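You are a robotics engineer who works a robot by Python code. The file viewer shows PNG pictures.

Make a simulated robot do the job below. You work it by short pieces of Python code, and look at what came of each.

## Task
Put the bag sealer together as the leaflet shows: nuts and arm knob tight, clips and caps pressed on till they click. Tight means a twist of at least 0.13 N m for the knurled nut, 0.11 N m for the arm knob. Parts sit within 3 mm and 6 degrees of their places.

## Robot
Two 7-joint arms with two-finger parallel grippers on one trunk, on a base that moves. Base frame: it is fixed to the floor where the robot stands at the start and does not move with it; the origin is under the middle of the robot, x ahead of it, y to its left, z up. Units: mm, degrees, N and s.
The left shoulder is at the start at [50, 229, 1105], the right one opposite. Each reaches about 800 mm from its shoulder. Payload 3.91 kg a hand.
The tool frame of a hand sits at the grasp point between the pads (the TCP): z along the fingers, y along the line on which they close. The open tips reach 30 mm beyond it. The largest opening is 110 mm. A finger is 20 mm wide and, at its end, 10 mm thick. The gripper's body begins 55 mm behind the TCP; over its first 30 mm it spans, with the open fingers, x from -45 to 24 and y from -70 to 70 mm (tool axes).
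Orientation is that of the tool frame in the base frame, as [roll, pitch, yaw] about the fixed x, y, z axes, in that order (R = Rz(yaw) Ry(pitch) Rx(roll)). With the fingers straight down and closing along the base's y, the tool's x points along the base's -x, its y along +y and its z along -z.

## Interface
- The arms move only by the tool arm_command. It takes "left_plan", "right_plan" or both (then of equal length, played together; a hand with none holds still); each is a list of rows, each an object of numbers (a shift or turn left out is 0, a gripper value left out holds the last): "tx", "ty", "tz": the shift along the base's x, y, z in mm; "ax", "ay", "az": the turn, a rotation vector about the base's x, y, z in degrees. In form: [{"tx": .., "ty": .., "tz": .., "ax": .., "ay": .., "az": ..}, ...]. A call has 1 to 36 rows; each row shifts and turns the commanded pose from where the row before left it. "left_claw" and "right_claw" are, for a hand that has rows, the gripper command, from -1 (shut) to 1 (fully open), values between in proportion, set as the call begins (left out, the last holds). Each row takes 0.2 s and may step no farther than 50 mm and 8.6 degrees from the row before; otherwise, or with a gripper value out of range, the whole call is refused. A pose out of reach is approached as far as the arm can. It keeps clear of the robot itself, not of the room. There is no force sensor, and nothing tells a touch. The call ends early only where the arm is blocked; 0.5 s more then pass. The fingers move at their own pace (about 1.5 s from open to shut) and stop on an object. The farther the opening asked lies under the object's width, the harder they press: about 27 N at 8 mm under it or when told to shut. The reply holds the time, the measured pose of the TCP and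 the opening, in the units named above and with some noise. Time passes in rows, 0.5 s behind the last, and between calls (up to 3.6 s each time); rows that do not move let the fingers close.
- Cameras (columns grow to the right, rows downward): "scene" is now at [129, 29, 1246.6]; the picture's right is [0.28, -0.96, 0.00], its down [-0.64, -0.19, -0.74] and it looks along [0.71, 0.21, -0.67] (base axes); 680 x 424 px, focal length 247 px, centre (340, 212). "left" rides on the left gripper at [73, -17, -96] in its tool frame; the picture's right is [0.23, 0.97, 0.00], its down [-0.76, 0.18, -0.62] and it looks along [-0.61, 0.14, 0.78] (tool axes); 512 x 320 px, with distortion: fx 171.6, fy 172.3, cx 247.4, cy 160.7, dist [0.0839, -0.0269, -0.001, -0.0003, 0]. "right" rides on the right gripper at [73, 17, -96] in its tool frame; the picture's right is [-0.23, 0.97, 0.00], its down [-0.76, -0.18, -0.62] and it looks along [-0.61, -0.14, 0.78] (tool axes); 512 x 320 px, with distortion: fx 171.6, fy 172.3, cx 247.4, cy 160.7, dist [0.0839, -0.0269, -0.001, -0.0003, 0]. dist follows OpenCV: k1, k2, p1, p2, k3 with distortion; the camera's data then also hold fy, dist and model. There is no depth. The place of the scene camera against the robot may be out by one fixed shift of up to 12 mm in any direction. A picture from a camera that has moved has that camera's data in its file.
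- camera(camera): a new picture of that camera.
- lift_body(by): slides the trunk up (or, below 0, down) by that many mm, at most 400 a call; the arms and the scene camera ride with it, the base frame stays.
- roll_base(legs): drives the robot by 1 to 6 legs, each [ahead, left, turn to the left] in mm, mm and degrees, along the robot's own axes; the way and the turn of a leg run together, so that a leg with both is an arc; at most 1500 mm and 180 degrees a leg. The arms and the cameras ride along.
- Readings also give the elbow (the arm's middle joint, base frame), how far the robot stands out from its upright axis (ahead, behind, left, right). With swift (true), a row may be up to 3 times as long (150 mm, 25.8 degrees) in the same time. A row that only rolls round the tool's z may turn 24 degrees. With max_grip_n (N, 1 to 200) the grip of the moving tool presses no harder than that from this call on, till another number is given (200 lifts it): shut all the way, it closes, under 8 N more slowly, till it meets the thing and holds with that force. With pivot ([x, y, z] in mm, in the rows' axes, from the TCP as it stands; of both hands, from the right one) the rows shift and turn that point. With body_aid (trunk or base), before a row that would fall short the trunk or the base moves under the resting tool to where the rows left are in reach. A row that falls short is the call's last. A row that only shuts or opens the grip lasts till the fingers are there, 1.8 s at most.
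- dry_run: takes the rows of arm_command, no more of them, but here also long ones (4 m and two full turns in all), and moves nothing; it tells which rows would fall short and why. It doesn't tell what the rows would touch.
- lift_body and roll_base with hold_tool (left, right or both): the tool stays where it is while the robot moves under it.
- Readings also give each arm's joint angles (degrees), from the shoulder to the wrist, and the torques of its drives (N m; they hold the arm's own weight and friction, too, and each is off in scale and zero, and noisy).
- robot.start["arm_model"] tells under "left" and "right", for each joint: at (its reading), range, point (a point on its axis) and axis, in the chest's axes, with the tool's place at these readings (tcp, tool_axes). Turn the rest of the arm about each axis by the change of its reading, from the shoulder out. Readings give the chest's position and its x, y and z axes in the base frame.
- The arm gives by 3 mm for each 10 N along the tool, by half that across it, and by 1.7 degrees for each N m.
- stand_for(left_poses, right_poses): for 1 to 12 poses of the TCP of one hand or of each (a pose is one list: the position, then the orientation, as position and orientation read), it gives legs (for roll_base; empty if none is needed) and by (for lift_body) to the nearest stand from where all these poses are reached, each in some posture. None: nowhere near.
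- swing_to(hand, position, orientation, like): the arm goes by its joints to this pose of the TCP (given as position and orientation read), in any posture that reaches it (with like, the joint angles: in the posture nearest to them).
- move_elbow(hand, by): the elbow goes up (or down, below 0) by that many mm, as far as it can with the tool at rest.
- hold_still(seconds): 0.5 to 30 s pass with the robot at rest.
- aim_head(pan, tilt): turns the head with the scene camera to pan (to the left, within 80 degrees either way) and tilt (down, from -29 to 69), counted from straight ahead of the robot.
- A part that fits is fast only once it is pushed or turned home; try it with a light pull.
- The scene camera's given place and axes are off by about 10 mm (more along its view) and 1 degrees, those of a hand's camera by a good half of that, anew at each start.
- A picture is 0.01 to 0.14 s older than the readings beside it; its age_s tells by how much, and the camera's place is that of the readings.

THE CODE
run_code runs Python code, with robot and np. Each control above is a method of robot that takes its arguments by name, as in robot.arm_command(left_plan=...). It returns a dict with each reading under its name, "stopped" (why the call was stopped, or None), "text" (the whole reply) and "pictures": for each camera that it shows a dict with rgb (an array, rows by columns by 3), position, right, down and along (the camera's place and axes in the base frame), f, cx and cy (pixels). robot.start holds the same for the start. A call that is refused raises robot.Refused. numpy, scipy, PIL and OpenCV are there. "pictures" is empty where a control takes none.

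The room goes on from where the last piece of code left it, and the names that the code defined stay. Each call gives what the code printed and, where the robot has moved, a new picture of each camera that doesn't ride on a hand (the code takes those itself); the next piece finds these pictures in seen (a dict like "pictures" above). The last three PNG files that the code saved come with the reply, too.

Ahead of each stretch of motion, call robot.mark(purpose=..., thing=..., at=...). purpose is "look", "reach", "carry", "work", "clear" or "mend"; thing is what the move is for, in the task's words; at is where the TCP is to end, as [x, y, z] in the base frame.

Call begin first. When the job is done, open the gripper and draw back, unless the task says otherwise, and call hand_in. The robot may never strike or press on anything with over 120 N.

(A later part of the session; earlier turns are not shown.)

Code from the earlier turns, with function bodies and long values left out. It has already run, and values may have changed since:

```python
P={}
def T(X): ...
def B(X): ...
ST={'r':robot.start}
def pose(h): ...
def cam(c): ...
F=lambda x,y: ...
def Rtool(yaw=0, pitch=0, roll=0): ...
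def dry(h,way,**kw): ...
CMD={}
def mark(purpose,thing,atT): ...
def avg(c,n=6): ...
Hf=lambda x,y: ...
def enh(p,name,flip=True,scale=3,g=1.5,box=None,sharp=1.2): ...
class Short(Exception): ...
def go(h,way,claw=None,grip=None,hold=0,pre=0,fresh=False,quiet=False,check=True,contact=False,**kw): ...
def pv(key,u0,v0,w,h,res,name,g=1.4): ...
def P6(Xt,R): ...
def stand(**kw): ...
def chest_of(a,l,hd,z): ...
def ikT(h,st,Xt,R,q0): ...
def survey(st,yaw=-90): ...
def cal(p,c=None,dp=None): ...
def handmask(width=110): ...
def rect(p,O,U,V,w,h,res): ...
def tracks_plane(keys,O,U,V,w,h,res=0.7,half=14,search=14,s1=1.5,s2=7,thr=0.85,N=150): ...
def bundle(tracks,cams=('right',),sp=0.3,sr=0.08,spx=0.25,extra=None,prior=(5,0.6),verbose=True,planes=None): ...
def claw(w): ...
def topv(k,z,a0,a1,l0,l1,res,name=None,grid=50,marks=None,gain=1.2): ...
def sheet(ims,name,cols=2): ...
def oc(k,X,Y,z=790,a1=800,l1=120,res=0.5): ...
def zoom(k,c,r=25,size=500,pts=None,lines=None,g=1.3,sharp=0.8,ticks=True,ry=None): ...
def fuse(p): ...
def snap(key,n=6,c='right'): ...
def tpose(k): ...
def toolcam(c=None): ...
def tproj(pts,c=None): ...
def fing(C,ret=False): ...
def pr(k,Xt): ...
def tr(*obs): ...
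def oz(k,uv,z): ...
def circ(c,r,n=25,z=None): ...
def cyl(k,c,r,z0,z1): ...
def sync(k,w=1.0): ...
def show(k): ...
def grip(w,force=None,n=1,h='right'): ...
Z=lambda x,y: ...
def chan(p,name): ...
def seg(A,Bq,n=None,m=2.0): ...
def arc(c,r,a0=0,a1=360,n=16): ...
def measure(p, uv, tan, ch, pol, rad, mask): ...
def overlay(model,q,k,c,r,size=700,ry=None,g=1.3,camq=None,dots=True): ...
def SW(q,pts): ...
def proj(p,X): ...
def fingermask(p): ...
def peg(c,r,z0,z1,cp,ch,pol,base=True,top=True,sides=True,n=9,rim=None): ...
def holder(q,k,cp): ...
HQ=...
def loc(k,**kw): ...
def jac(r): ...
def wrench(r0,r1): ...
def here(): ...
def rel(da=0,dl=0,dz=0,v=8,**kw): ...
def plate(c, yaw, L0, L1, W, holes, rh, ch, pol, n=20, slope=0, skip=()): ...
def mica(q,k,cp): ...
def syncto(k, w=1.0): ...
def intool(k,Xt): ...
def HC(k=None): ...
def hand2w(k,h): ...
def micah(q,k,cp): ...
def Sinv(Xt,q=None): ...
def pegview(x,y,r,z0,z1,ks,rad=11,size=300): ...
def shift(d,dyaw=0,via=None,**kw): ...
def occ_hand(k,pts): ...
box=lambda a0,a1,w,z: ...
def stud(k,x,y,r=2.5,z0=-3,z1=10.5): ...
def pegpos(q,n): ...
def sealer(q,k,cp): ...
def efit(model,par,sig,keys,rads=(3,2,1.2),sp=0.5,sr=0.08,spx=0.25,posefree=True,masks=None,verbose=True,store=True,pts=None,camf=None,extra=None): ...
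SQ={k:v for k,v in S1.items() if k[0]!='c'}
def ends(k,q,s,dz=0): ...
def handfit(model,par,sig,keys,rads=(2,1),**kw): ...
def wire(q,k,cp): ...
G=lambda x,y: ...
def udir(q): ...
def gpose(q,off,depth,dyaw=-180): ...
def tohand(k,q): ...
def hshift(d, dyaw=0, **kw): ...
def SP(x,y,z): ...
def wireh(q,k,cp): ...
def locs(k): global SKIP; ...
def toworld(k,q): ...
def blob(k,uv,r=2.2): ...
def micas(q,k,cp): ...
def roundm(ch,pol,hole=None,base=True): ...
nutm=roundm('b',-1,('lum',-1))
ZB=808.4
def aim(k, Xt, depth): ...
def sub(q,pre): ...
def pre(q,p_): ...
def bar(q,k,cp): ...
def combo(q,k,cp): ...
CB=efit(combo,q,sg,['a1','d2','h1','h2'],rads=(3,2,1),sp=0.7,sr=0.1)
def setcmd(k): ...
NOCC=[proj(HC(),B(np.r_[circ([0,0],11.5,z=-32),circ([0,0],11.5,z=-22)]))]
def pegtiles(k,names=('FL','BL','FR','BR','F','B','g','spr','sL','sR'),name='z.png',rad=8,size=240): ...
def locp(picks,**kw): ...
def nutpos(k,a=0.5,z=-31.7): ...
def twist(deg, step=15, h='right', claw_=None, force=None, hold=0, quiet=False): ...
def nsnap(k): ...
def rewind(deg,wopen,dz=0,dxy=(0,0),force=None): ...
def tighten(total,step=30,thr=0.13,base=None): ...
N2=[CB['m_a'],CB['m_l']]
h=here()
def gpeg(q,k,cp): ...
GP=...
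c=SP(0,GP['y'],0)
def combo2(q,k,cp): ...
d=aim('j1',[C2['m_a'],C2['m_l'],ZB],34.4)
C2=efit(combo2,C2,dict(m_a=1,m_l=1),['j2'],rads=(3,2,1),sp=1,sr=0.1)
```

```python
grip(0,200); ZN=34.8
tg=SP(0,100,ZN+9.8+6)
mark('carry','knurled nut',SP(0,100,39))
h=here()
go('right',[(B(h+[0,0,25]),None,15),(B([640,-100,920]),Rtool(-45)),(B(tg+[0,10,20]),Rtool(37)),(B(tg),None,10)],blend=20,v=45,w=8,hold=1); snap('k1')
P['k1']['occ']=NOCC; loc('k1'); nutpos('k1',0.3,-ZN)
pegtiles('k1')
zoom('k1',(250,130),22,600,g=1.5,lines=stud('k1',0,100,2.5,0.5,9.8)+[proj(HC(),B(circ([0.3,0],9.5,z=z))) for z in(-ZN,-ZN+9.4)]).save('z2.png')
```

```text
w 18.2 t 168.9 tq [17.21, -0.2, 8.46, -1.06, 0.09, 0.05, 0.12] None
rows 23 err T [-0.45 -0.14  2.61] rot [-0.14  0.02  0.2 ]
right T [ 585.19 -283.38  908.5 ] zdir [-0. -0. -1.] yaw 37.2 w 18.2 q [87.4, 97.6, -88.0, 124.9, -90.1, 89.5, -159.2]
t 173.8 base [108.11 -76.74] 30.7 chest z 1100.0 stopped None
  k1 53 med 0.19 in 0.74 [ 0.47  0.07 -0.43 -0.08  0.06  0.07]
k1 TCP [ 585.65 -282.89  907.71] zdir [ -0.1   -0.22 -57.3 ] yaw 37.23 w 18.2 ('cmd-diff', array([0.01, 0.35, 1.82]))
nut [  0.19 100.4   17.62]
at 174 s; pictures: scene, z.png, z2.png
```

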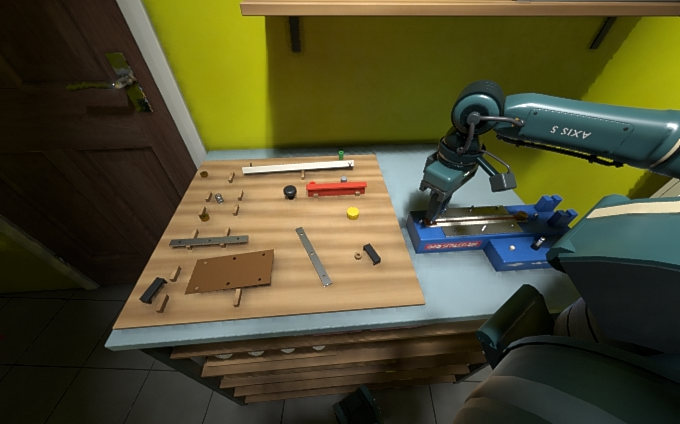

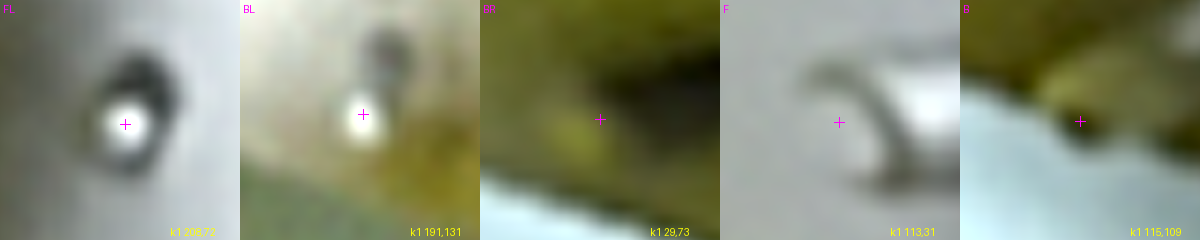

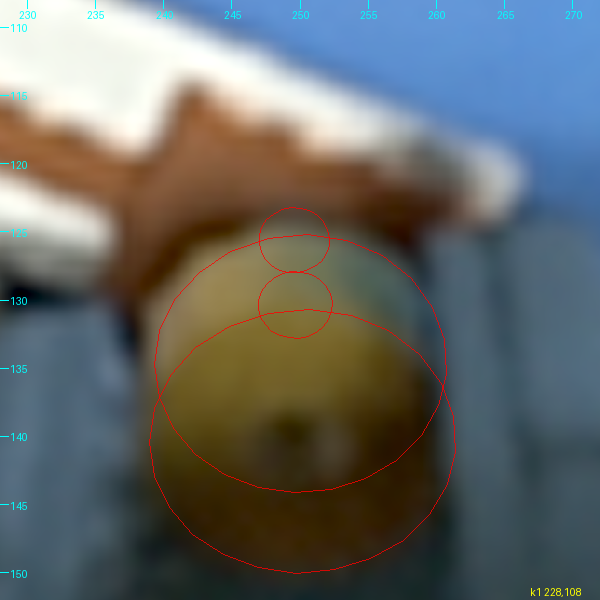

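```python
def nsnap(k,a=0.3): snap(k); P[k]['occ']=NOCC; loc(k); return nutpos(k,a,-ZN)
r0=ST['r']; shift([0,-0.2,-10.5],v=4,contact=True); F_=wrench(r0,ST['r']); v=nsnap('k2')
if v[2]<8.3:
    shift([0,0,-(v[2]-2.5)],v=3,contact=True); wrench(r0,ST['r']); nsnap('k3')
```

```text
rows 5 err T [-0.89 -0.73  3.11] rot [-0.04 -0.28 -0.  ]
right T [ 584.75 -284.17  898.5 ] zdir [ 0. -0. -1.] yaw 37.0 w 17.8 q [90.0, 97.7, -92.3, 124.9, -91.5, 88.1, -159.3]
t 175.2 base [108.11 -76.74] 30.7 chest z 1098.9 stopped None
force on the thing (a,l,z) [-2.58 -1.94 -0.03] dtq [-1.05 -0.17 -0.27  0.2   0.2   0.65 -0.02]
  k2 44 med 0.32 in 0.70 [ 0.8   0.35  0.54 -0.12  0.05  0.15]
k2 TCP [ 585.73 -283.3   897.73] zdir [  0.08  -0.14 -57.3 ] yaw 37.15 w 17.8 ('cmd-diff', array([0.09, 0.14, 2.35]))
nut [  0.38 100.03   7.65]
rows 4 err T [-0.35  0.56  4.16] rot [-0.1 -0.2 -0. ]
right T [ 585.3  -282.88  894.4 ] zdir [ 0. -0. -1.] yaw 37.0 w 17.8 q [89.5, 97.6, -92.6, 124.9, -91.9, 87.5, -159.2]
t 176.4 base [108.11 -76.74] 30.7 chest z 1098.9 stopped None
force on the thing (a,l,z) [-3.07 -0.91 -5.23] dtq [-2.18 -0.5  -1.92  0.74  0.31  0.54  0.04]
  k3 42 med 0.21 in 0.76 [ 1.08  0.66  0.38 -0.06  0.06  0.09]
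k3 TCP [ 586.36 -282.94  894.13] zdir [  0.1  -0.2 -57.3] yaw 37.11 w 17.8 ('cmd-diff', array([0.71, 0.5 , 3.9 ]))
nut [  1.02 100.35   4.05]
at 177 s; pictures: scene
```

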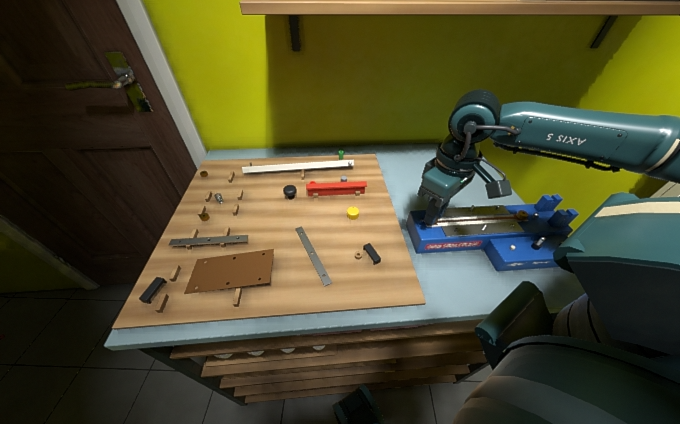

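```python
mark('work','knurled nut',SP(0,100,38.5))
shift([0.4,0.2,0],v=2,contact=True,quiet=True)
twist(322,23); nsnap('k4')
go('right',[(CMD['right'][0]+B([0,0,2.4]),None)],claw=claw(24),v=2,hold=1,contact=True,quiet=True)
twist(-322,23); nsnap('k5')
sheet([zoom(k,(250,135),30,500,g=1.5) for k in('k3','k4','k5')],'z.png',3)
```

```text
twist 322 err [-0.81 -0.81  2.76] rot [-0.07  0.12 -0.4 ] z 893.0 w 17.7 q7 162.9 tq [3.5, -0.18, 6.9, -0.97, 0.17, 0.14, 0.18] 
  k4 41 med 0.16 in 0.88 [ 0.62  0.11 -0.48 -0.04 -0.06  0.09]
k4 TCP [ 586.27 -282.81  892.27] zdir [ -0.06  -0.06 -57.3 ] yaw 74.75 w 17.7 ('cmd-diff', array([0.23, 0.43, 2.03]))
nut [  0.68 100.68   2.18]
twist -322 err [-0.45 -0.74  2.86] rot [0.32 0.24 0.2 ] z 895.5 w 23.9 q7 -159.9 tq [4.57, -0.08, 8.58, -1.01, 0.1, 0.19, 0.18] 
  k5 45 med 0.29 in 0.71 [ 0.91  0.19 -0.24 -0.1   0.09  0.01]
k5 TCP [ 586.63 -283.47  894.16] zdir [ -0.39   0.25 -57.3 ] yaw 37.20 w 23.9 ('cmd-diff', array([ 0.59, -0.23,  1.52]))
nut [  0.99 100.09   4.08]
at 185 s; pictures: scene, z.png
```

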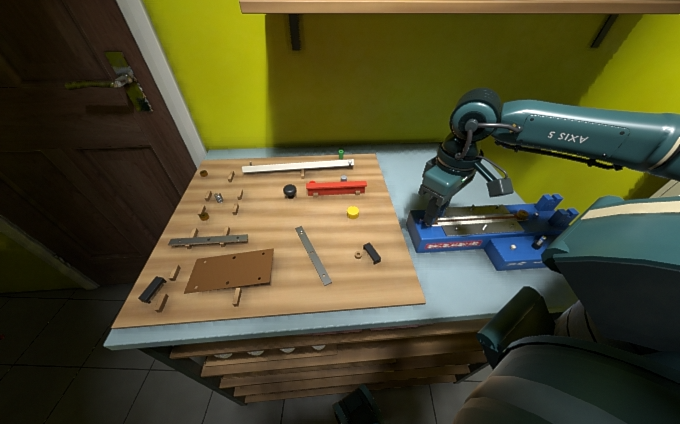

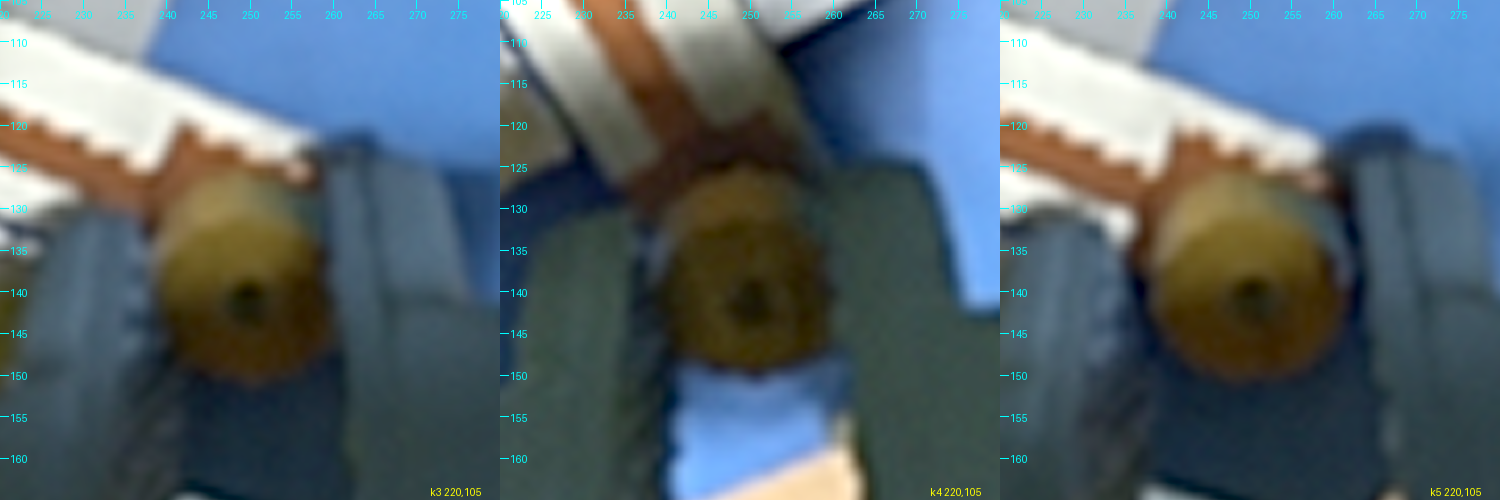

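```python
shift([0,0,-0.3],v=2,contact=True,quiet=True,claw=claw(0),grip=20,hold=1)
for i in range(3):
    twist(322,23)
    go('right',[(CMD['right'][0],None)],claw=claw(24),v=2,hold=1,contact=True,quiet=True)
    if i<2: twist(-322,23); grip(0,20)
nsnap('k6')
sheet([zoom(k,(250,135),30,500,g=1.5) for k in('k4','k6')],'z.png',2)
```

```text
twist 322 err [-0.38 -0.56  2.46] rot [-0.04  0.22 -0.2 ] z 894.8 w 18.0 q7 162.8 tq [4.53, -0.73, 8.56, -1.01, 0.0, 0.04, 0.13] 
twist -322 err [0.12 0.1  2.46] rot [ 0.28 -0.04  0.2 ] z 894.8 w 23.7 q7 -159.7 tq [3.98, -0.33, 8.34, -1.19, 0.11, 0.0, 0.18] 
w 18.7 t 194.8 tq [4.73, -0.25, 7.95, -0.79, 0.07, 0.09, 0.13] None
twist 322 err [0.66 0.09 1.26] rot [-0.12 -0.07  0.1 ] z 893.6 w 17.9 q7 162.6 tq [4.62, 0.14, 8.16, -1.34, 0.1, 0.09, 0.09] 
twist -322 err [ 0.5  -0.28  1.56] rot [0.4 0.3 0.2] z 893.9 w 24.1 q7 -159.9 tq [4.22, -0.45, 8.5, -0.76, 0.13, 0.09, 0.15] 
w 18.5 t 203.7 tq [4.67, -1.11, 7.98, -1.06, 0.09, 0.11, 0.16] None
twist 322 err [ 0.58 -0.1   0.86] rot [-0.29  0.08  0.1 ] z 893.2 w 18.0 q7 162.6 tq [5.82, 0.01, 9.27, -1.19, -0.07, 0.01, 0.07] 
  k6 43 med 0.13 in 0.86 [-0.1  -0.   -0.29 -0.04 -0.02  0.07]
k6 TCP [ 586.33 -283.16  892.77] zdir [ -0.17  -0.27 -57.3 ] yaw 75.23 w 23.7 ('cmd-diff', array([0.29, 0.07, 0.43]))
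nut [  0.67 100.19   2.68]
at 209 s; pictures: scene, z.png
```

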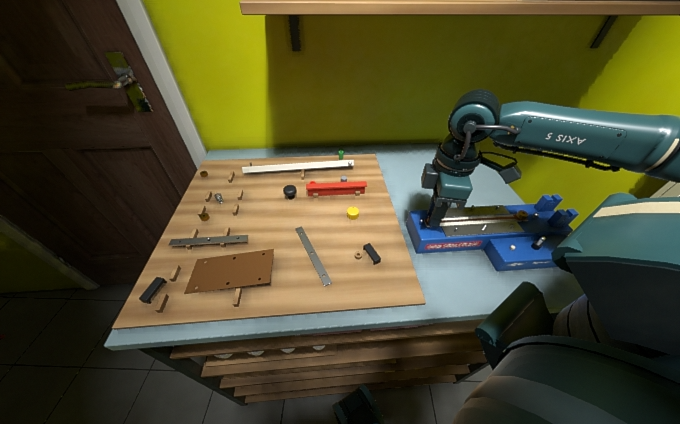

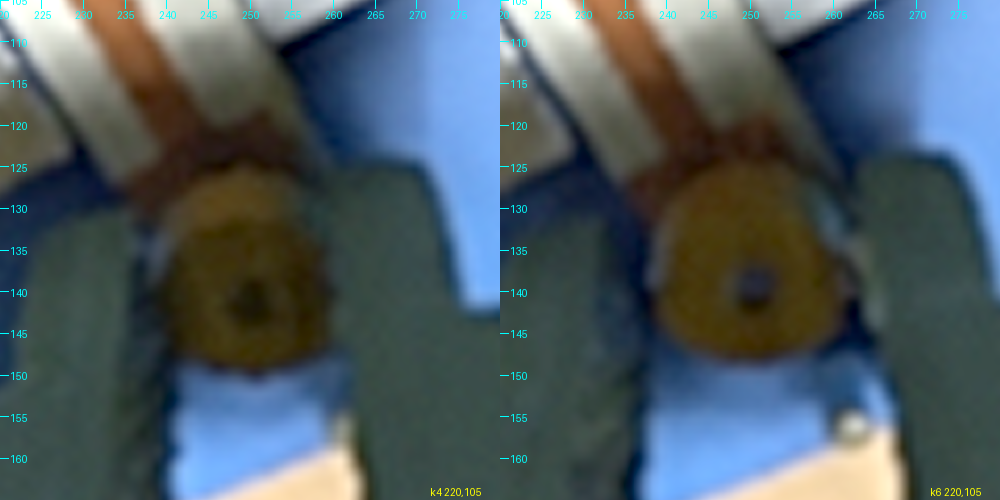

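```python
def tighten2(total,step=15,base=0.13,goal=0.2):
    done=0
    while done<total-1:
        s=min(step,total-done); r=twist(s,15); done+=s
        if r['right_joint torques'][6]-base>goal: return True
    return False
twist(-65,23); shift([0.3,0,-4],v=3,contact=True,quiet=True); grip(0,200)
print(tighten2(100,20))
```

```text
twist -65 err [ 0.58 -0.1   1.26] rot [-0.28 -0.03  0.3 ] z 893.6 w 23.7 q7 97.6 tq [4.4, 0.99, 7.77, -1.1, -0.02, -0.04, 0.11] 
w 18.8 t 211.8 tq [4.85, 0.89, 7.88, -1.04, 0.03, 0.22, 0.12] None
twist 20 err [-0.36 -0.59  1.56] rot [-0.14  0.04 -0.  ] z 889.9 w 18.8 q7 117.7 tq [4.21, 0.72, 8.24, -1.28, 0.02, 0.05, 0.17] 
twist 20 err [-0.4  -0.68  1.56] rot [-0.1  -0.02 -0.2 ] z 889.9 w 18.8 q7 137.9 tq [4.33, 1.13, 8.2, -1.05, -0.16, 0.4, 0.18] 
twist 20 err [-0.49 -0.64  1.46] rot [0.02 0.1  0.1 ] z 889.8 w 18.8 q7 157.6 tq [4.36, 1.76, 8.29, -1.0, 0.02, 0.02, 0.17] 
twist 20 err [-0.62 -0.69  1.46] rot [ 0.19  0.12 -0.1 ] z 889.8 w 18.8 q7 164.6 tq [6.27, 9.35, 4.4, -2.49, 0.16, -0.01, 0.13] 
twist 20 err [-0.58 -0.6   1.36] rot [ 0.1   0.35 -0.  ] z 889.7 w 18.8 q7 172.4 tq [8.05, 8.18, 2.67, -3.54, -0.08, -0.06, 0.14] 
False
at 219 s; pictures: scene
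```

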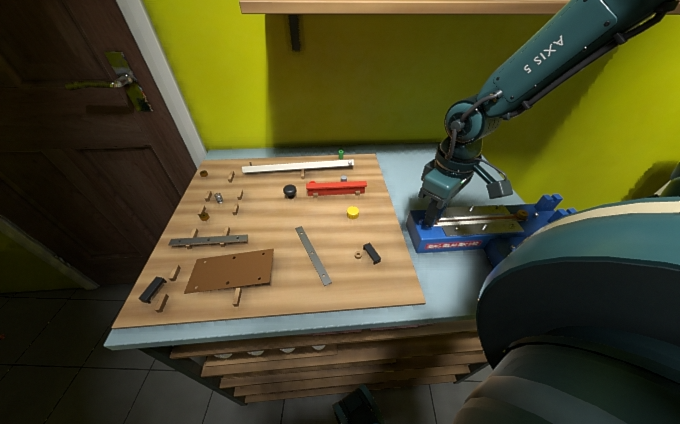

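```python
print(ST['r']['right_joint angles'],T(ST['r']['right_elbow']))
go('right',[(CMD['right'][0],None)],claw=claw(24),v=2,hold=1,contact=True,quiet=True)
shift([0,0,5],v=3,contact=True,quiet=True)
twist(-280,23); print(ST['r']['right_joint angles'],T(ST['r']['right_elbow'])); nsnap('k7');
```

```text
[-17.0, 145.3, -26.5, 124.5, -44.2, 30.7, 172.4] [ 442.54 -361.99 1329.7 ]
twist -280 err [-0.49 -0.64  1.36] rot [ 0.36 -0.04  0.4 ] z 894.7 w 24.0 q7 -84.4 tq [4.81, 10.54, 7.29, -2.04, 0.05, 0.0, 0.17] 
[11.8, 110.8, -28.1, 124.6, -80.8, 66.0, -84.4] [ 417.07 -502.62 1201.4 ]
  k7 51 med 0.15 in 0.88 [ 0.78 -0.74 -0.34 -0.06 -0.04  0.03]
k7 TCP [ 586.8  -285.02  893.84] zdir [  0.03   0.28 -57.3 ] yaw -39.50 w 24.0 ('cmd-diff', array([ 0.45, -1.78,  0.5 ]))
nut [ 1.39 98.18  3.75]
at 224 s; pictures: scene
```

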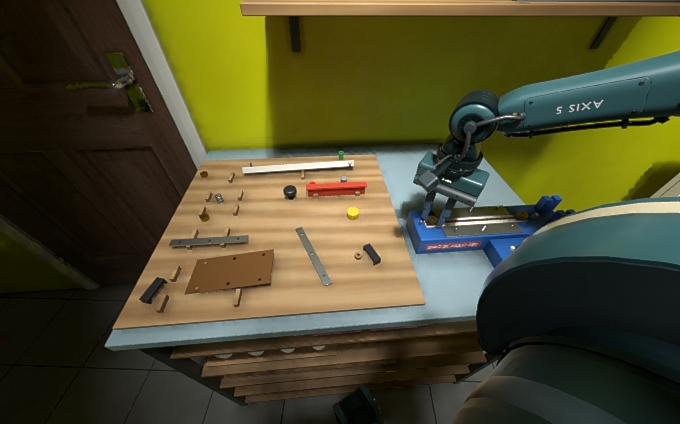

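```python
shift([-0.6,1.7,-5.2],via=[-0.6,1.7,-0.5],v=2.5,blend=0.5,contact=True,quiet=True); grip(0,200)
print(tighten2(100,20)); nsnap('k8');
```

```text
w 18.7 t 225.4 tq [6.04, 11.16, 7.98, -1.65, 0.08, -0.7, 0.12] None
twist 20 err [-0.51 -2.51  0.26] rot [ 0.  -0.   0.3] z 888.4 w 18.7 q7 -63.7 tq [5.02, 10.58, 8.36, -1.34, 0.21, -0.54, 0.13] 
twist 20 err [-0.34 -2.37  0.16] rot [-0.31  0.05 -0.  ] z 888.3 w 18.7 q7 -43.7 tq [5.39, 9.66, 8.23, -1.59, 0.14, -0.5, 0.16] 
twist 20 err [-0.21 -2.31  0.16] rot [-0.16  0.23 -0.  ] z 888.3 w 18.7 q7 -23.9 tq [5.31, 10.49, 8.42, -1.84, 0.36, -0.68, 0.18] 
twist 20 err [-0.12 -2.35  0.06] rot [-0.27 -0.07  0.1 ] z 888.2 w 18.7 q7 -4.1 tq [5.35, 9.62, 8.23, -1.69, 0.31, -0.66, 0.23] 
twist 20 err [-0.5  -0.45  1.26] rot [-0.37 -0.18  0.4 ] z 889.4 w 19.1 q7 15.8 tq [5.68, 10.83, 6.03, -1.33, 0.54, 0.16, 0.3] 
False
  k8 32 med 0.15 in 0.69 [ 0.77 -0.46 -0.6  -0.01 -0.03 -0.03]
k8 TCP [ 585.93 -283.08  888.24] zdir [  0.27  -0.31 -57.3 ] yaw -139.62 w 19.1 ('cmd-diff', array([ 0.19, -1.54,  0.1 ]))
nut [ 0.22 99.78 -1.84]
at 230 s; pictures: scene
```

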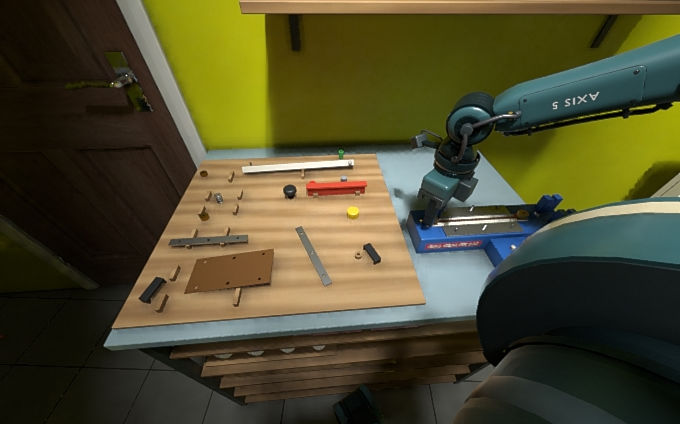

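```python
rewind(70,24,0.5,(0,-0.7),200)
for i in range(6):
    r=twist(11,11)
    if r['right_joint torques'][6]>0.37: break
```

```text
twist -70 err [-0.12 -1.65  2.56] rot [ 0.13 -0.06  0.2 ] z 891.2 w 24.1 q7 -54.0 tq [5.82, 11.38, 6.96, -1.8, 0.04, -0.05, 0.06] 
w 18.1 t 232.3 tq [5.33, 11.12, 7.15, -1.64, -0.02, -0.19, 0.06] None
twist 11 err [-0.22 -1.39  2.46] rot [ 0.13 -0.18  0.7 ] z 891.1 w 18.1 q7 -43.4 tq [4.78, 10.49, 7.37, -2.02, 0.11, 0.29, 0.36] 
twist 11 err [-0.1  -1.11  2.46] rot [ 0.09 -0.2   0.7 ] z 891.1 w 17.8 q7 -32.4 tq [4.5, 11.51, 6.94, -1.93, 0.24, 0.06, 0.46]
at 234 s; pictures: scene
```

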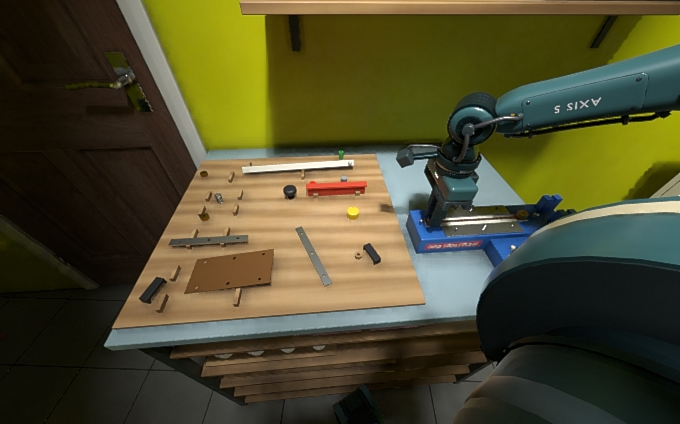

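```python
print('shelf corner top',tr(('s1',F(545,553)),('s3',F(189,605))),'bottom',tr(('s1',F(546,568)),('s3',F(190,626))))
mark('clear','knurled nut',SP(0,100,70))
go('right',[(CMD['right'][0]+B([0,0,1]),None)],claw=claw(25),v=2,hold=1,contact=True,quiet=True)
mark('reach','red lamp cap',[780,-30,890])
h=here()
go('right',[(B(h+[0,0,30]),None,20),(B([660,-170,915]),Rtool(-90)),(B([775,-45,900]),Rtool(-90))],blend=25,v=40,hold=1); snap('m1'); show('m1'); print(T(ST['r']['right_elbow']))
enh(P['m1'],'r.png',False,4,g=1.4,box=(60,0,460,215))
```

```text
[ 730.16   47.6  1204.65] [0.9, 0.9]
[ 727.58   47.34 1191.82] [0.9, 0.9]
shelf corner top [ 730.16   47.6  1204.65] bottom [ 727.58   47.34 1191.82]
rows 12 err T [-0.73 -1.53  2.2 ] rot [-0.1  0.1 -0. ]
right T [774.27 -46.53 902.2 ] zdir [-0. -0. -1.] yaw -90.0 w 25.0 q [82.6, 38.3, -76.6, 61.6, -99.3, 95.1, -37.2]
t 238.6 base [108.11 -76.74] 30.7 chest z 1098.0 stopped None
m1 TCP [773.64 -46.28 902.17] zdir [ -0.08  -0.03 -57.3 ] yaw -90.01 w 25.0 ('cmd-diff', array([-1.36, -1.28,  2.17]))
[ 573.35 -272.38 1069.3 ]
at 239 s; pictures: scene, r.png
```

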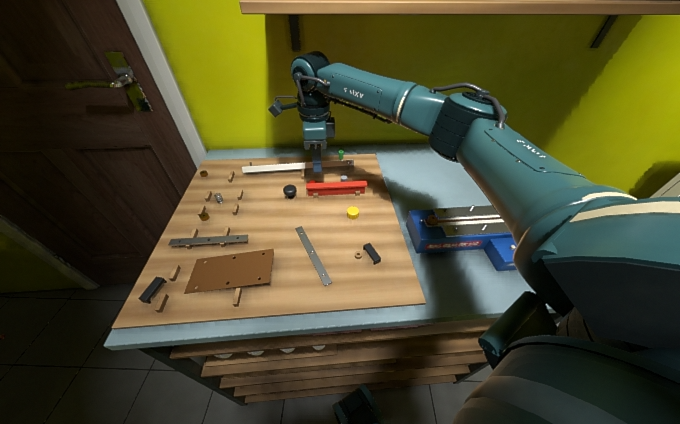

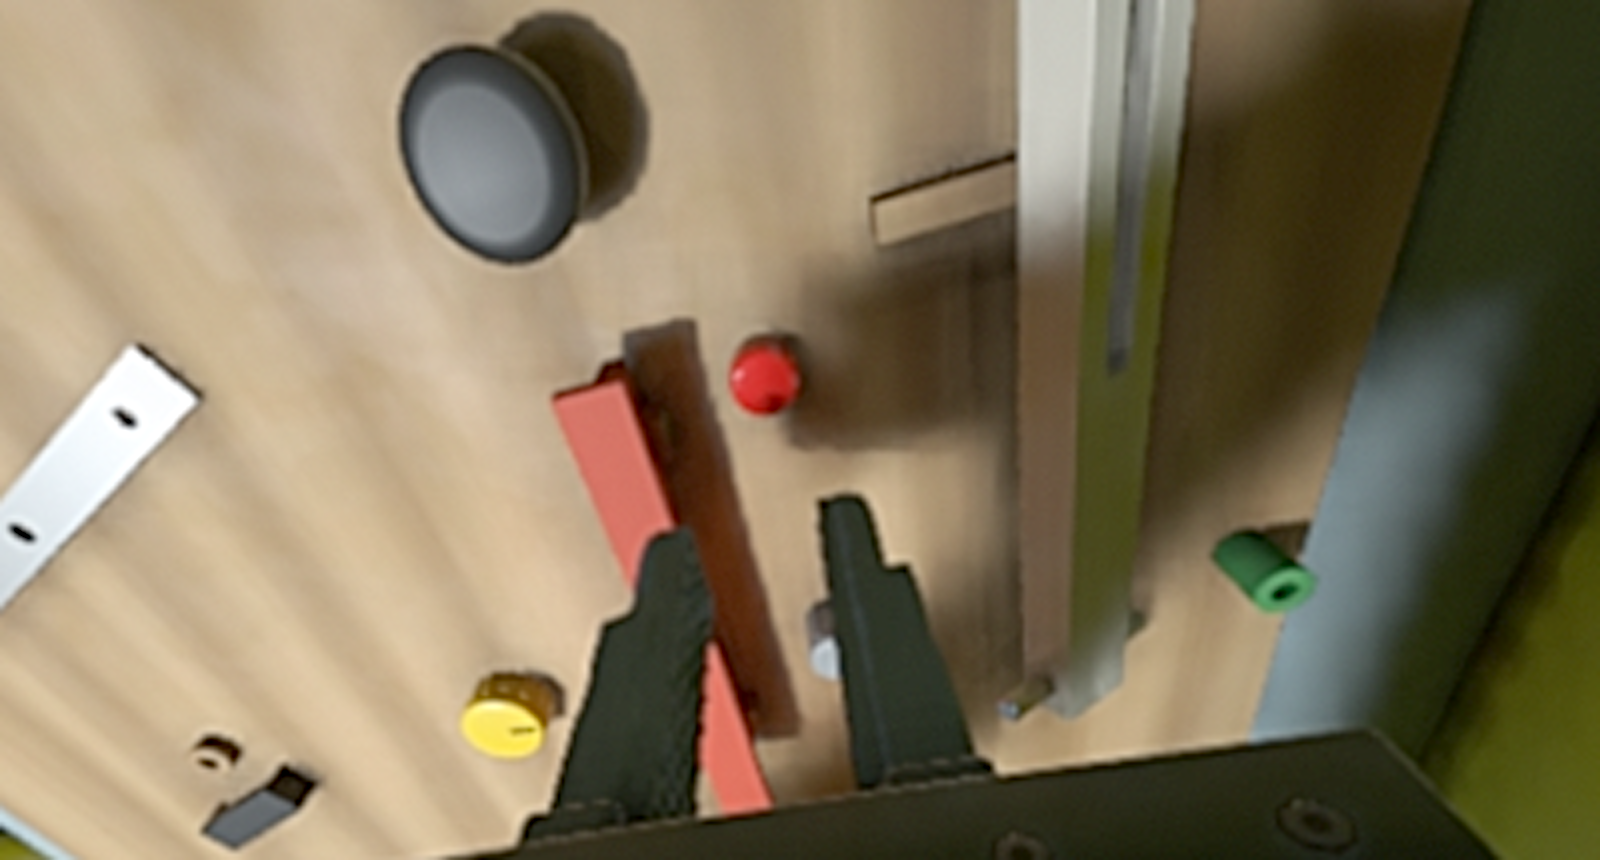

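```python
G2=lambda x,y:(x/4+60-.5,y/4-.5)
c=oz('m1',G2(765,380),820); print(c, oz('m1',G2(628,378),845), oz('m1',G2(553,400),845))
CMD['right']=(CMD['right'][0]+B([-0.5,-0.8,1.0]),CMD['right'][1])
go('right',[(B([c[0],c[1],878]),Rtool(-10))],v=20,w=8,hold=1); snap('m2'); show('m2')
redm=roundm('red',1)
RQ=efit(redm,dict(a=c[0],l=c[1],r=7,z0=ZB,z1=821),dict(a=3,l=3,r=1,z1=4),['m1','m2'],rads=(4,2,1))
sheet([overlay(redm,RQ,k,pr(k,[RQ['a'],RQ['l'],815])[0],r_,500,g=1.5) for k,r_ in(('m1',20),('m2',40))],'z.png'); show('m2')
```

```text
[778.95 -28.12 820.  ] [751.13 -13.05 845.  ] [733.24 -13.96 845.  ]
rows 13 err T [ 0.04  0.12 -0.8 ] rot [ 0.1  -0.02  0.1 ]
right T [778.99 -28.   877.2 ] zdir [ 0.  0. -1.] yaw -9.9 w 25.0 q [82.2, 34.4, -80.0, 56.2, -98.4, 91.1, -118.4]
t 241.3 base [108.11 -76.74] 30.7 chest z 1098.0 stopped None
m2 TCP [779.2  -27.5  877.11] zdir [ -0.01   0.04 -57.3 ] yaw -9.92 w 25.0 ('cmd-diff', array([ 0.26,  0.62, -0.89]))
a=780.06(0.42) l=-31.29(0.42) r=8.77(0.07) z1=809.42(0.46)
  m1 32 med 0.16 in 0.84 [ 1.45  1.16 -0.33  0.1  -0.12  0.05]
  m2 32 med 0.08 in 1.00 [-1.52 -1.08 -0.68 -0.08  0.14 -0.04]
m2 TCP [777.1  -27.97 876.24] zdir [ -0.17   0.03 -57.3 ] yaw -9.95 w 25.0 ('cmd-diff', array([-1.85,  0.15, -1.76]))
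at 241 s; pictures: scene, z.png
```

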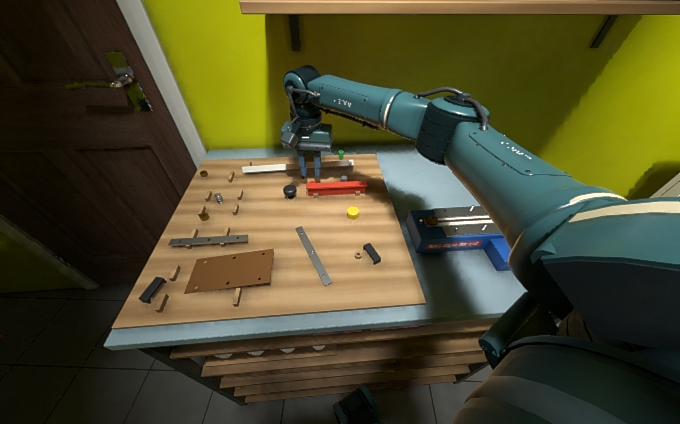

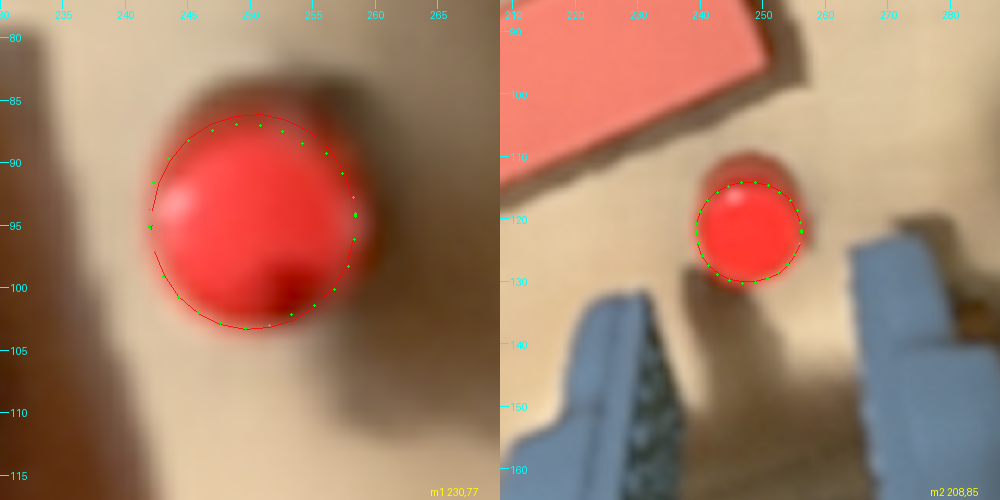

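```python
for k in('m1','m2'): P[k].pop('dp',None)
def redm(q,k,cp):
    c=(q['a'],q['l']); th=np.degrees(np.arctan2(cp[1]-c[1],cp[0]-c[0]))
    return [(arc([c[0],c[1],q['z0']],q['r'],th-60,th+60,9),'g',-1),(arc([c[0],c[1],q['z1']],q['r'],0,360,20),'red',1)]
RQ=efit(redm,dict(a=779,l=-28.5,r=8,z0=ZB+0.5,z1=821),dict(a=3,l=3,r=1,z1=4,z0=0.7),['m1','m2'],rads=(2,1.5,1))
sheet([overlay(redm,RQ,k,pr(k,[RQ['a'],RQ['l'],815])[0],r_,500,g=1.5) for k,r_ in(('m1',20),('m2',20))],'z.png'); show('m2')
```

```text
a=777.89(0.43) l=-28.70(0.44) r=8.29(0.06) z0=808.63(0.64) z1=820.55(0.65)
  m1 26 med 0.17 in 0.92 [-0.27 -0.16  0.15 -0.02  0.03 -0.01]
  m2 29 med 0.06 in 1.00 [ 0.3   0.18 -0.    0.01 -0.02  0.01]
m2 TCP [779.58 -27.43 877.13] zdir [  0.01   0.05 -57.3 ] yaw -9.91 w 25.0 ('cmd-diff', array([ 0.64,  0.69, -0.87]))
at 241 s; pictures: z.png
```

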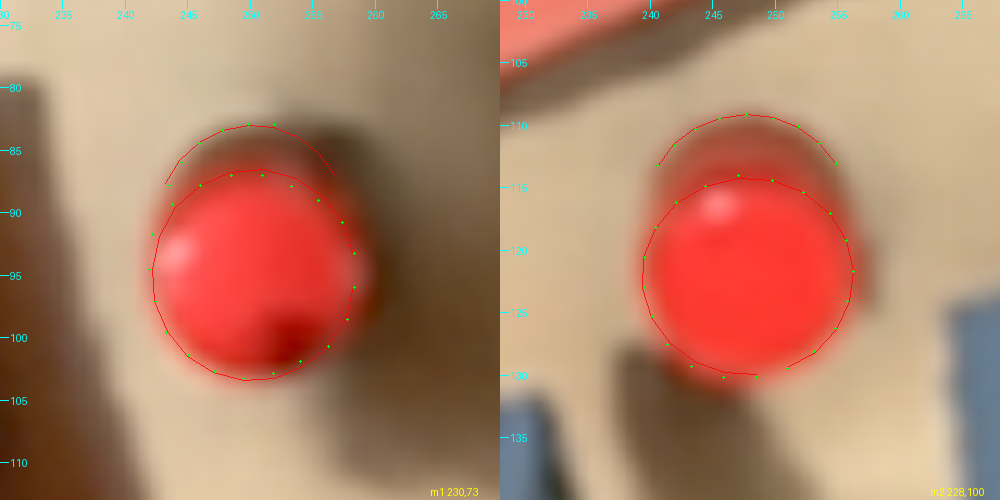

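```python
d=aim('m2',[RQ['a'],RQ['l'],ZB],32.5); print(d); mark('reach','red lamp cap',[RQ['a'],RQ['l'],841])
shift(d+[0,0,-1],via=[d[0],d[1],d[2]/3],v=10,blend=4); snap('m3')
R2_=efit(redm,RQ,dict(a=.3,l=.3),['m3'],rads=(2.5,1.5,1),sp=1.0); print('in tool',intool('m3',[R2_['a'],R2_['l'],ZB])); show('m3')
overlay(redm,R2_,'m3',(250,138),30,500,g=1.5).save('z.png')
```

```text
[ -1.69  -1.29 -36.23]
rows 6 err T [-0.28  1.29  0.13] rot [ 0.1  -0.02  0.  ]
right T [776.98 -28.12 840.9 ] zdir [ 0.  0. -1.] yaw -10.0 w 25.0 q [78.8, 34.3, -80.7, 55.9, -99.3, 87.2, -118.4]
t 242.8 base [108.11 -76.74] 30.7 chest z 1098.0 stopped None
a=777.82(0.29) l=-28.62(0.29)
  m3 28 med 0.13 in 0.93 [ 1.07 -0.53 -0.8  -0.02 -0.01 -0.  ]
in tool [ 0.52  0.53 31.31]
m3 TCP [778.23 -29.24 839.71] zdir [  0.02   0.02 -57.3 ] yaw -10.03 w 25.0 ('cmd-diff', array([ 0.98,  0.17, -1.06]))
at 243 s; pictures: scene, z.png
```

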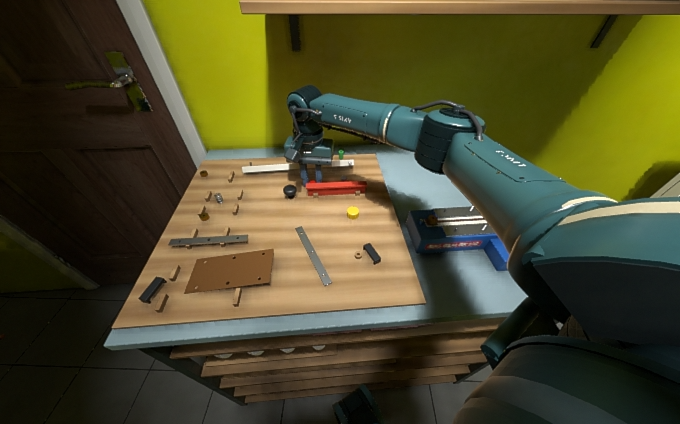

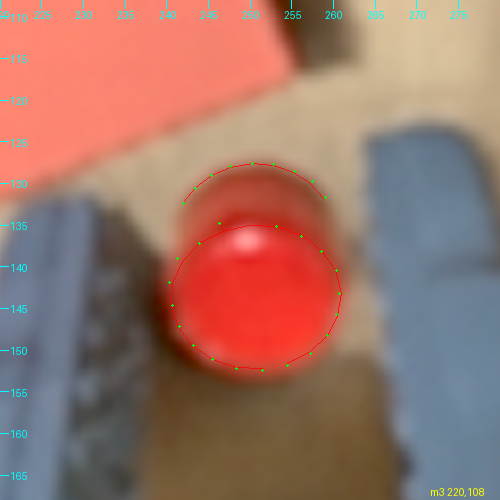

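```python
shift([0,0,1.3],v=2,quiet=True); grip(0,200); snap('m4')
ZC=SQ['z']+SQ['zc']
def lampm(q,k,cp): return peg((q['a'],q['l']),q['r'],q['z0'],q['z1'],cp,'blue',-1,n=10)
for k in('c6','c7','c8','i1','i2'): loc(k,verbose=False)
LQ=efit(lampm,dict(a=517.7,l=-428.7,r=4.5,z0=ZC,z1=848),dict(a=2,l=2,r=1,z1=3,z0=.3),['c3','c4','c5','c7','d1','i1','i2'],posefree=False,rads=(3,1.5,1))
TQ=efit(lampm,dict(a=519.5,l=-533,r=3,z0=ZC,z1=850),dict(a=3,l=3,r=1,z1=3,z0=.3),['i1','i2','b1'],posefree=False,rads=(6,3,1.5,1))
print(Sinv([LQ['a'],LQ['l'],LQ['z1']]),Sinv([TQ['a'],TQ['l'],TQ['z1']]),Sinv([HQ['a'],HQ['l'],HQ['z1']]))
sheet([overlay(lampm,q,k,pr(k,[q['a'],q['l'],846])[0],12,300,dots=False) for q,k in((LQ,'c3'),(LQ,'c5'),(LQ,'d1'),(LQ,'i2'),(TQ,'i1'),(TQ,'i2'))],'z.png',6)
```

```text
w 17.0 t 244.2 tq [18.06, 1.11, 7.18, -0.52, 0.08, 0.06, 0.1] None
c6 TCP [ 518.15 -478.64  897.66] zdir [  0.07  -0.2  -57.3 ] yaw -89.89 w 4.7 ('cmd-diff', array([-0.75, -1.34, -0.34]))
c7 TCP [ 517.94 -478.81  892.81] zdir [  0.05  -0.13 -57.3 ] yaw -89.88 w 4.7 ('cmd-diff', array([-0.96, -1.51, -0.19]))
c8 TCP [ 517.89 -478.74  891.41] zdir [  0.16  -0.21 -57.3 ] yaw -89.92 w 4.7 ('cmd-diff', array([-1.01, -1.44,  2.41]))
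i1 TCP [ 588.65 -483.61  907.99] zdir [ -0.25   0.2  -57.3 ] yaw 0.40 w 17.8 ('cmd-diff', array([ 0.86, -0.38,  1.21]))
i2 TCP [ 588.11 -482.5   896.49] zdir [  0.08   0.1  -57.3 ] yaw 0.32 w 17.8 ('cmd-diff', array([1.53, 0.23, 3.7 ]))
a=518.03(0.03) l=-428.86(0.03) r=3.91(0.03) z0=843.44(0.21) z1=846.78(0.18)
  c3 28 med 0.18 in 0.82 
  c4 28 med 0.16 in 0.82 
  c5 24 med 0.05 in 0.92 
  c7 28 med 0.28 in 0.71 
  d1 28 med 0.16 in 1.00 
  i1 14 med 0.11 in 0.86 
  i2 19 med 0.30 in 0.89 
a=519.00(0.04) l=-532.70(0.15) r=2.31(0.04) z0=841.97(0.29) z1=851.95(0.42)
  i1 27 med 0.20 in 0.89 
  i2 28 med 0.17 in 0.89 
  b1 11 med 0.86 in 0.18 
[-69.17 -44.89  -8.51] [ -69.31 -148.73   -3.34] [-69.02 -93.83  -1.51]
at 244 s; pictures: scene, z.png
```

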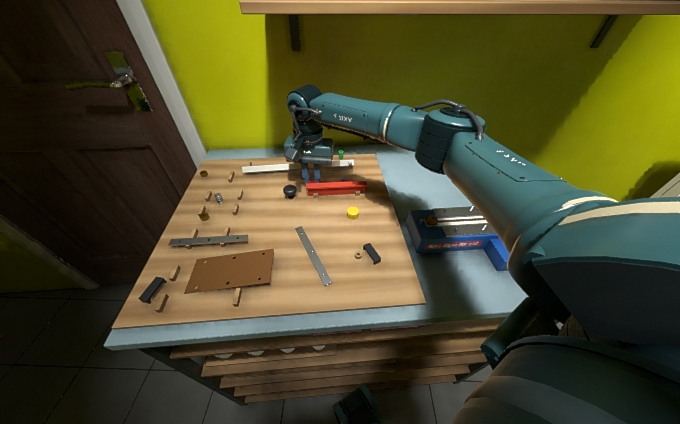

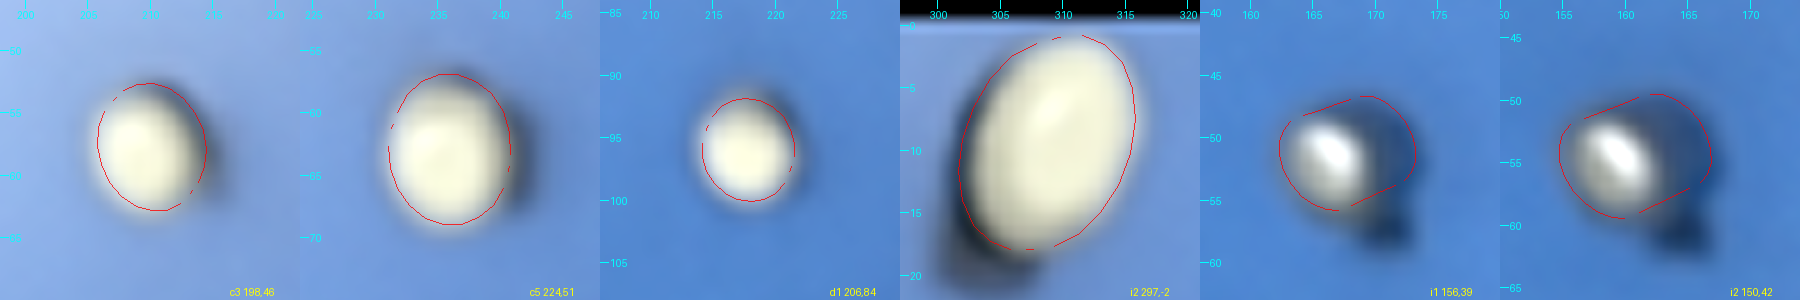

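```python
ZT=32.6; LP=np.array([LQ['a'],LQ['l']]); tg=np.r_[LP,ZC+ZT+22]
mark('carry','red lamp cap',np.r_[LP,ZC+ZT])
h=here()
go('right',[(B(h+[0,0,50]),None,18),(B([640,-230,925]),Rtool(-35)),(B(tg+[0,15,25]),Rtool(-60)),(B(tg),None,10)],blend=20,v=45,w=8,hold=1); snap('n1')
def rocc(r,z0,z1): return [proj(HC(),B(np.r_[circ([0,0],r+2,z=z0),circ([0,0],r+2,z=z1)]))]
P['n1']['occ']=rocc(8.3,-ZT,-19); loc('n1')
RH=handfit(redm,dict(a=-0.5,l=0,r=8.3,z0=-ZT,z1=-ZT+12),dict(a=2,l=2),['n1'])
def redh(q,k,cp): return peg((q['a'],q['l']),q['r'],q['z0'],q['z1'],cp,'red',1,n=12)
RH=handfit(redh,RH,dict(a=2,l=2,r=.3),['n1'])
print('cap',hand2w('n1',[RH['a'],RH['l'],-ZT])-np.r_[LP,ZC])
sheet([zoom('n1',(250,128),26,600,g=1.3,lines=cyl('n1',LP,3.9,843.4,846.8)+[proj(HC(),B(circ([RH['a'],RH['l']],RH['r'],z=z))) for z in(-ZT,-ZT+12)]),overlay(sealer,SQ,'n1',(280,110),110,600)],'z.png')
```

```text
rows 19 err T [ 0.15 -0.11 -0.66] rot [-0.04 -0.14  0.3 ]
right T [ 518.18 -428.97  896.  ] zdir [ 0. -0. -1.] yaw -59.7 w 17.0 q [77.6, 128.0, -88.6, 127.1, -89.1, 78.7, -90.5]
t 248.1 base [108.11 -76.74] 30.7 chest z 1107.6 stopped None
  n1 41 med 0.15 in 0.95 [ 1.77  0.55 -0.88  0.   -0.08  0.  ]
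n1 TCP [ 520.32 -429.17  895.77] zdir [  0.22  -0.11 -57.3 ] yaw -59.74 w 17.0 ('cmd-diff', array([ 2.29, -0.3 , -0.89]))
a=-0.48(0.10) l=0.15(0.21)
  n1 9 med 0.12 in 0.89 
a=-0.64(0.08) l=0.18(0.14) r=8.49(0.07)
  n1 15 med 0.16 in 1.00 
cap [ 2.25  0.28 21.11]
at 248 s; pictures: scene, z.png
```

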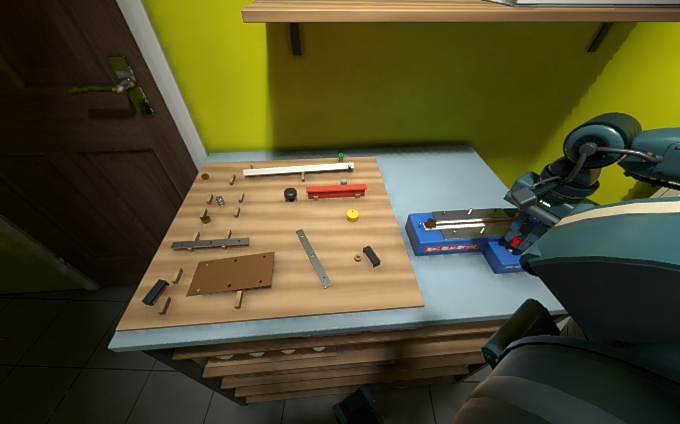

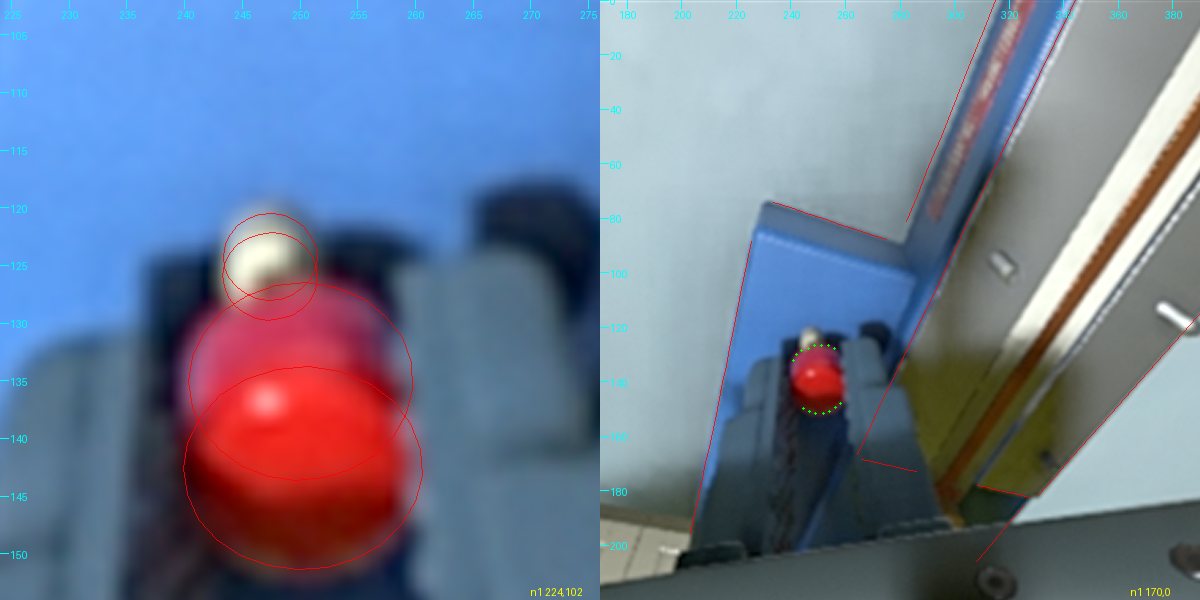

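```python
shift([-2.5,0.1,-10],via=[-2.5,0.1,-4],v=4,blend=2,hold=1); snap('n2'); P['n2']['occ']=P['n1']['occ']; loc('n2',sp=1.0)
print('cap',hand2w('n2',[RH['a'],RH['l'],-ZT])-np.r_[LP,ZC])
zoom('n2',(250,128),26,500,g=1.3,lines=cyl('n2',LP,3.9,843.4,846.8)).save('z.png')
```

```text
rows 6 err T [0.94 0.63 1.04] rot [-0.09 -0.05  0.3 ]
right T [ 516.47 -428.14  887.7 ] zdir [ 0. -0. -1.] yaw -59.7 w 17.0 q [77.2, 128.0, -90.7, 127.4, -90.5, 76.6, -90.2]
t 249.4 base [108.11 -76.74] 30.7 chest z 1107.6 stopped None
  n2 36 med 0.18 in 0.83 [ 1.67 -0.03 -1.96  0.01 -0.03  0.03]
n2 TCP [ 517.74 -429.22  885.05] zdir [  0.07  -0.06 -57.3 ] yaw -59.73 w 17.0 ('cmd-diff', array([ 2.21, -0.46, -1.61]))
cap [-0.42  0.25 10.38]
at 249 s; pictures: scene, z.png
```

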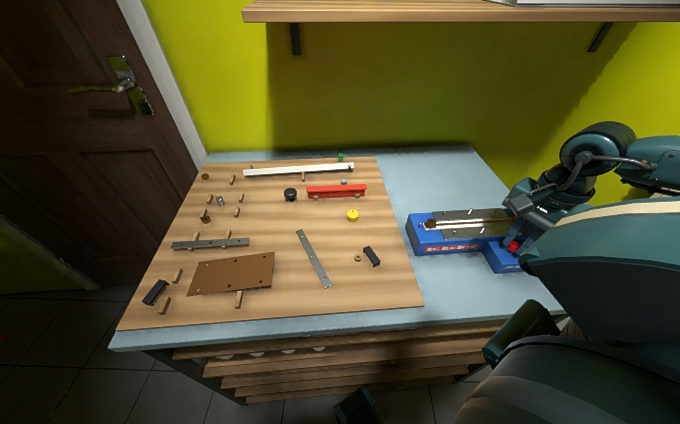

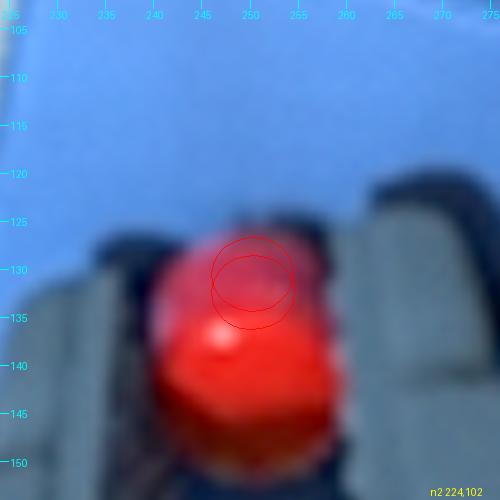

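```python
def force(r0,r1):
    d=np.array(r1['right_joint torques'])-np.array(r0['right_joint torques']); J=jac(r1); w=1/np.array([.4,.4,.35,.2,.08,.08,.03])
    return np.linalg.lstsq(J[:,:3]*w[:,None],d*w,rcond=None)[0]
cnt=[0]
def pstep(d,ref,tipfn,occ,v=3):
    shift(d,v=v,contact=True,quiet=True); cnt[0]+=1; k='p%d'%cnt[0]; snap(k,3); P[k]['occ']=occ
    efit(sealer,SQ,{},[k],rads=(3,1.5,1),sp=1.0,verbose=False); F_=force(ref,ST['r']); t=tipfn(k)
    print(k,'cmd z %.1f'%here()[2],'read z %.1f'%pose('right')[0][2],'tip',t,'F',F_,'w',ST['r']['right_width']); return k,t,F_
mark('work','red lamp cap',np.r_[LP,ZC+ZT]); r0=ST['r']; tip=lambda k:hand2w(k,[RH['a'],RH['l'],-ZT])-np.r_[LP,ZC]
pstep([0.2,0,-8],r0,tip,P['n1']['occ']);
for i in range(4):
    k,t,F_=pstep([0,0,-2],r0,tip,P['n1']['occ'])
    if F_[2]<-14: break
zoom(k,(250,135),26,500,g=1.3).save('z.png')
```

```text
p1 cmd z 878.7 read z 877.5 tip [-2.31  0.7   4.28] F [ 0.2  -0.07 -3.38] w 17.0
p2 cmd z 876.7 read z 877.3 tip [-2.35  0.84  2.76] F [ 0.27 -0.25 -3.23] w 17.0
p3 cmd z 874.7 read z 875.7 tip [-2.17  1.    1.06] F [ 1.24  0.16 -6.73] w 17.0
p4 cmd z 872.7 read z 875.4 tip [ 0.35  0.17 -1.84] F [ -1.44  -0.34 -12.65] w 17.0
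p5 cmd z 870.7 read z 875.3 tip [ 0.4   0.22 -2.  ] F [ -0.27   0.53 -19.92] w 17.0
at 253 s; pictures: scene, z.png
```

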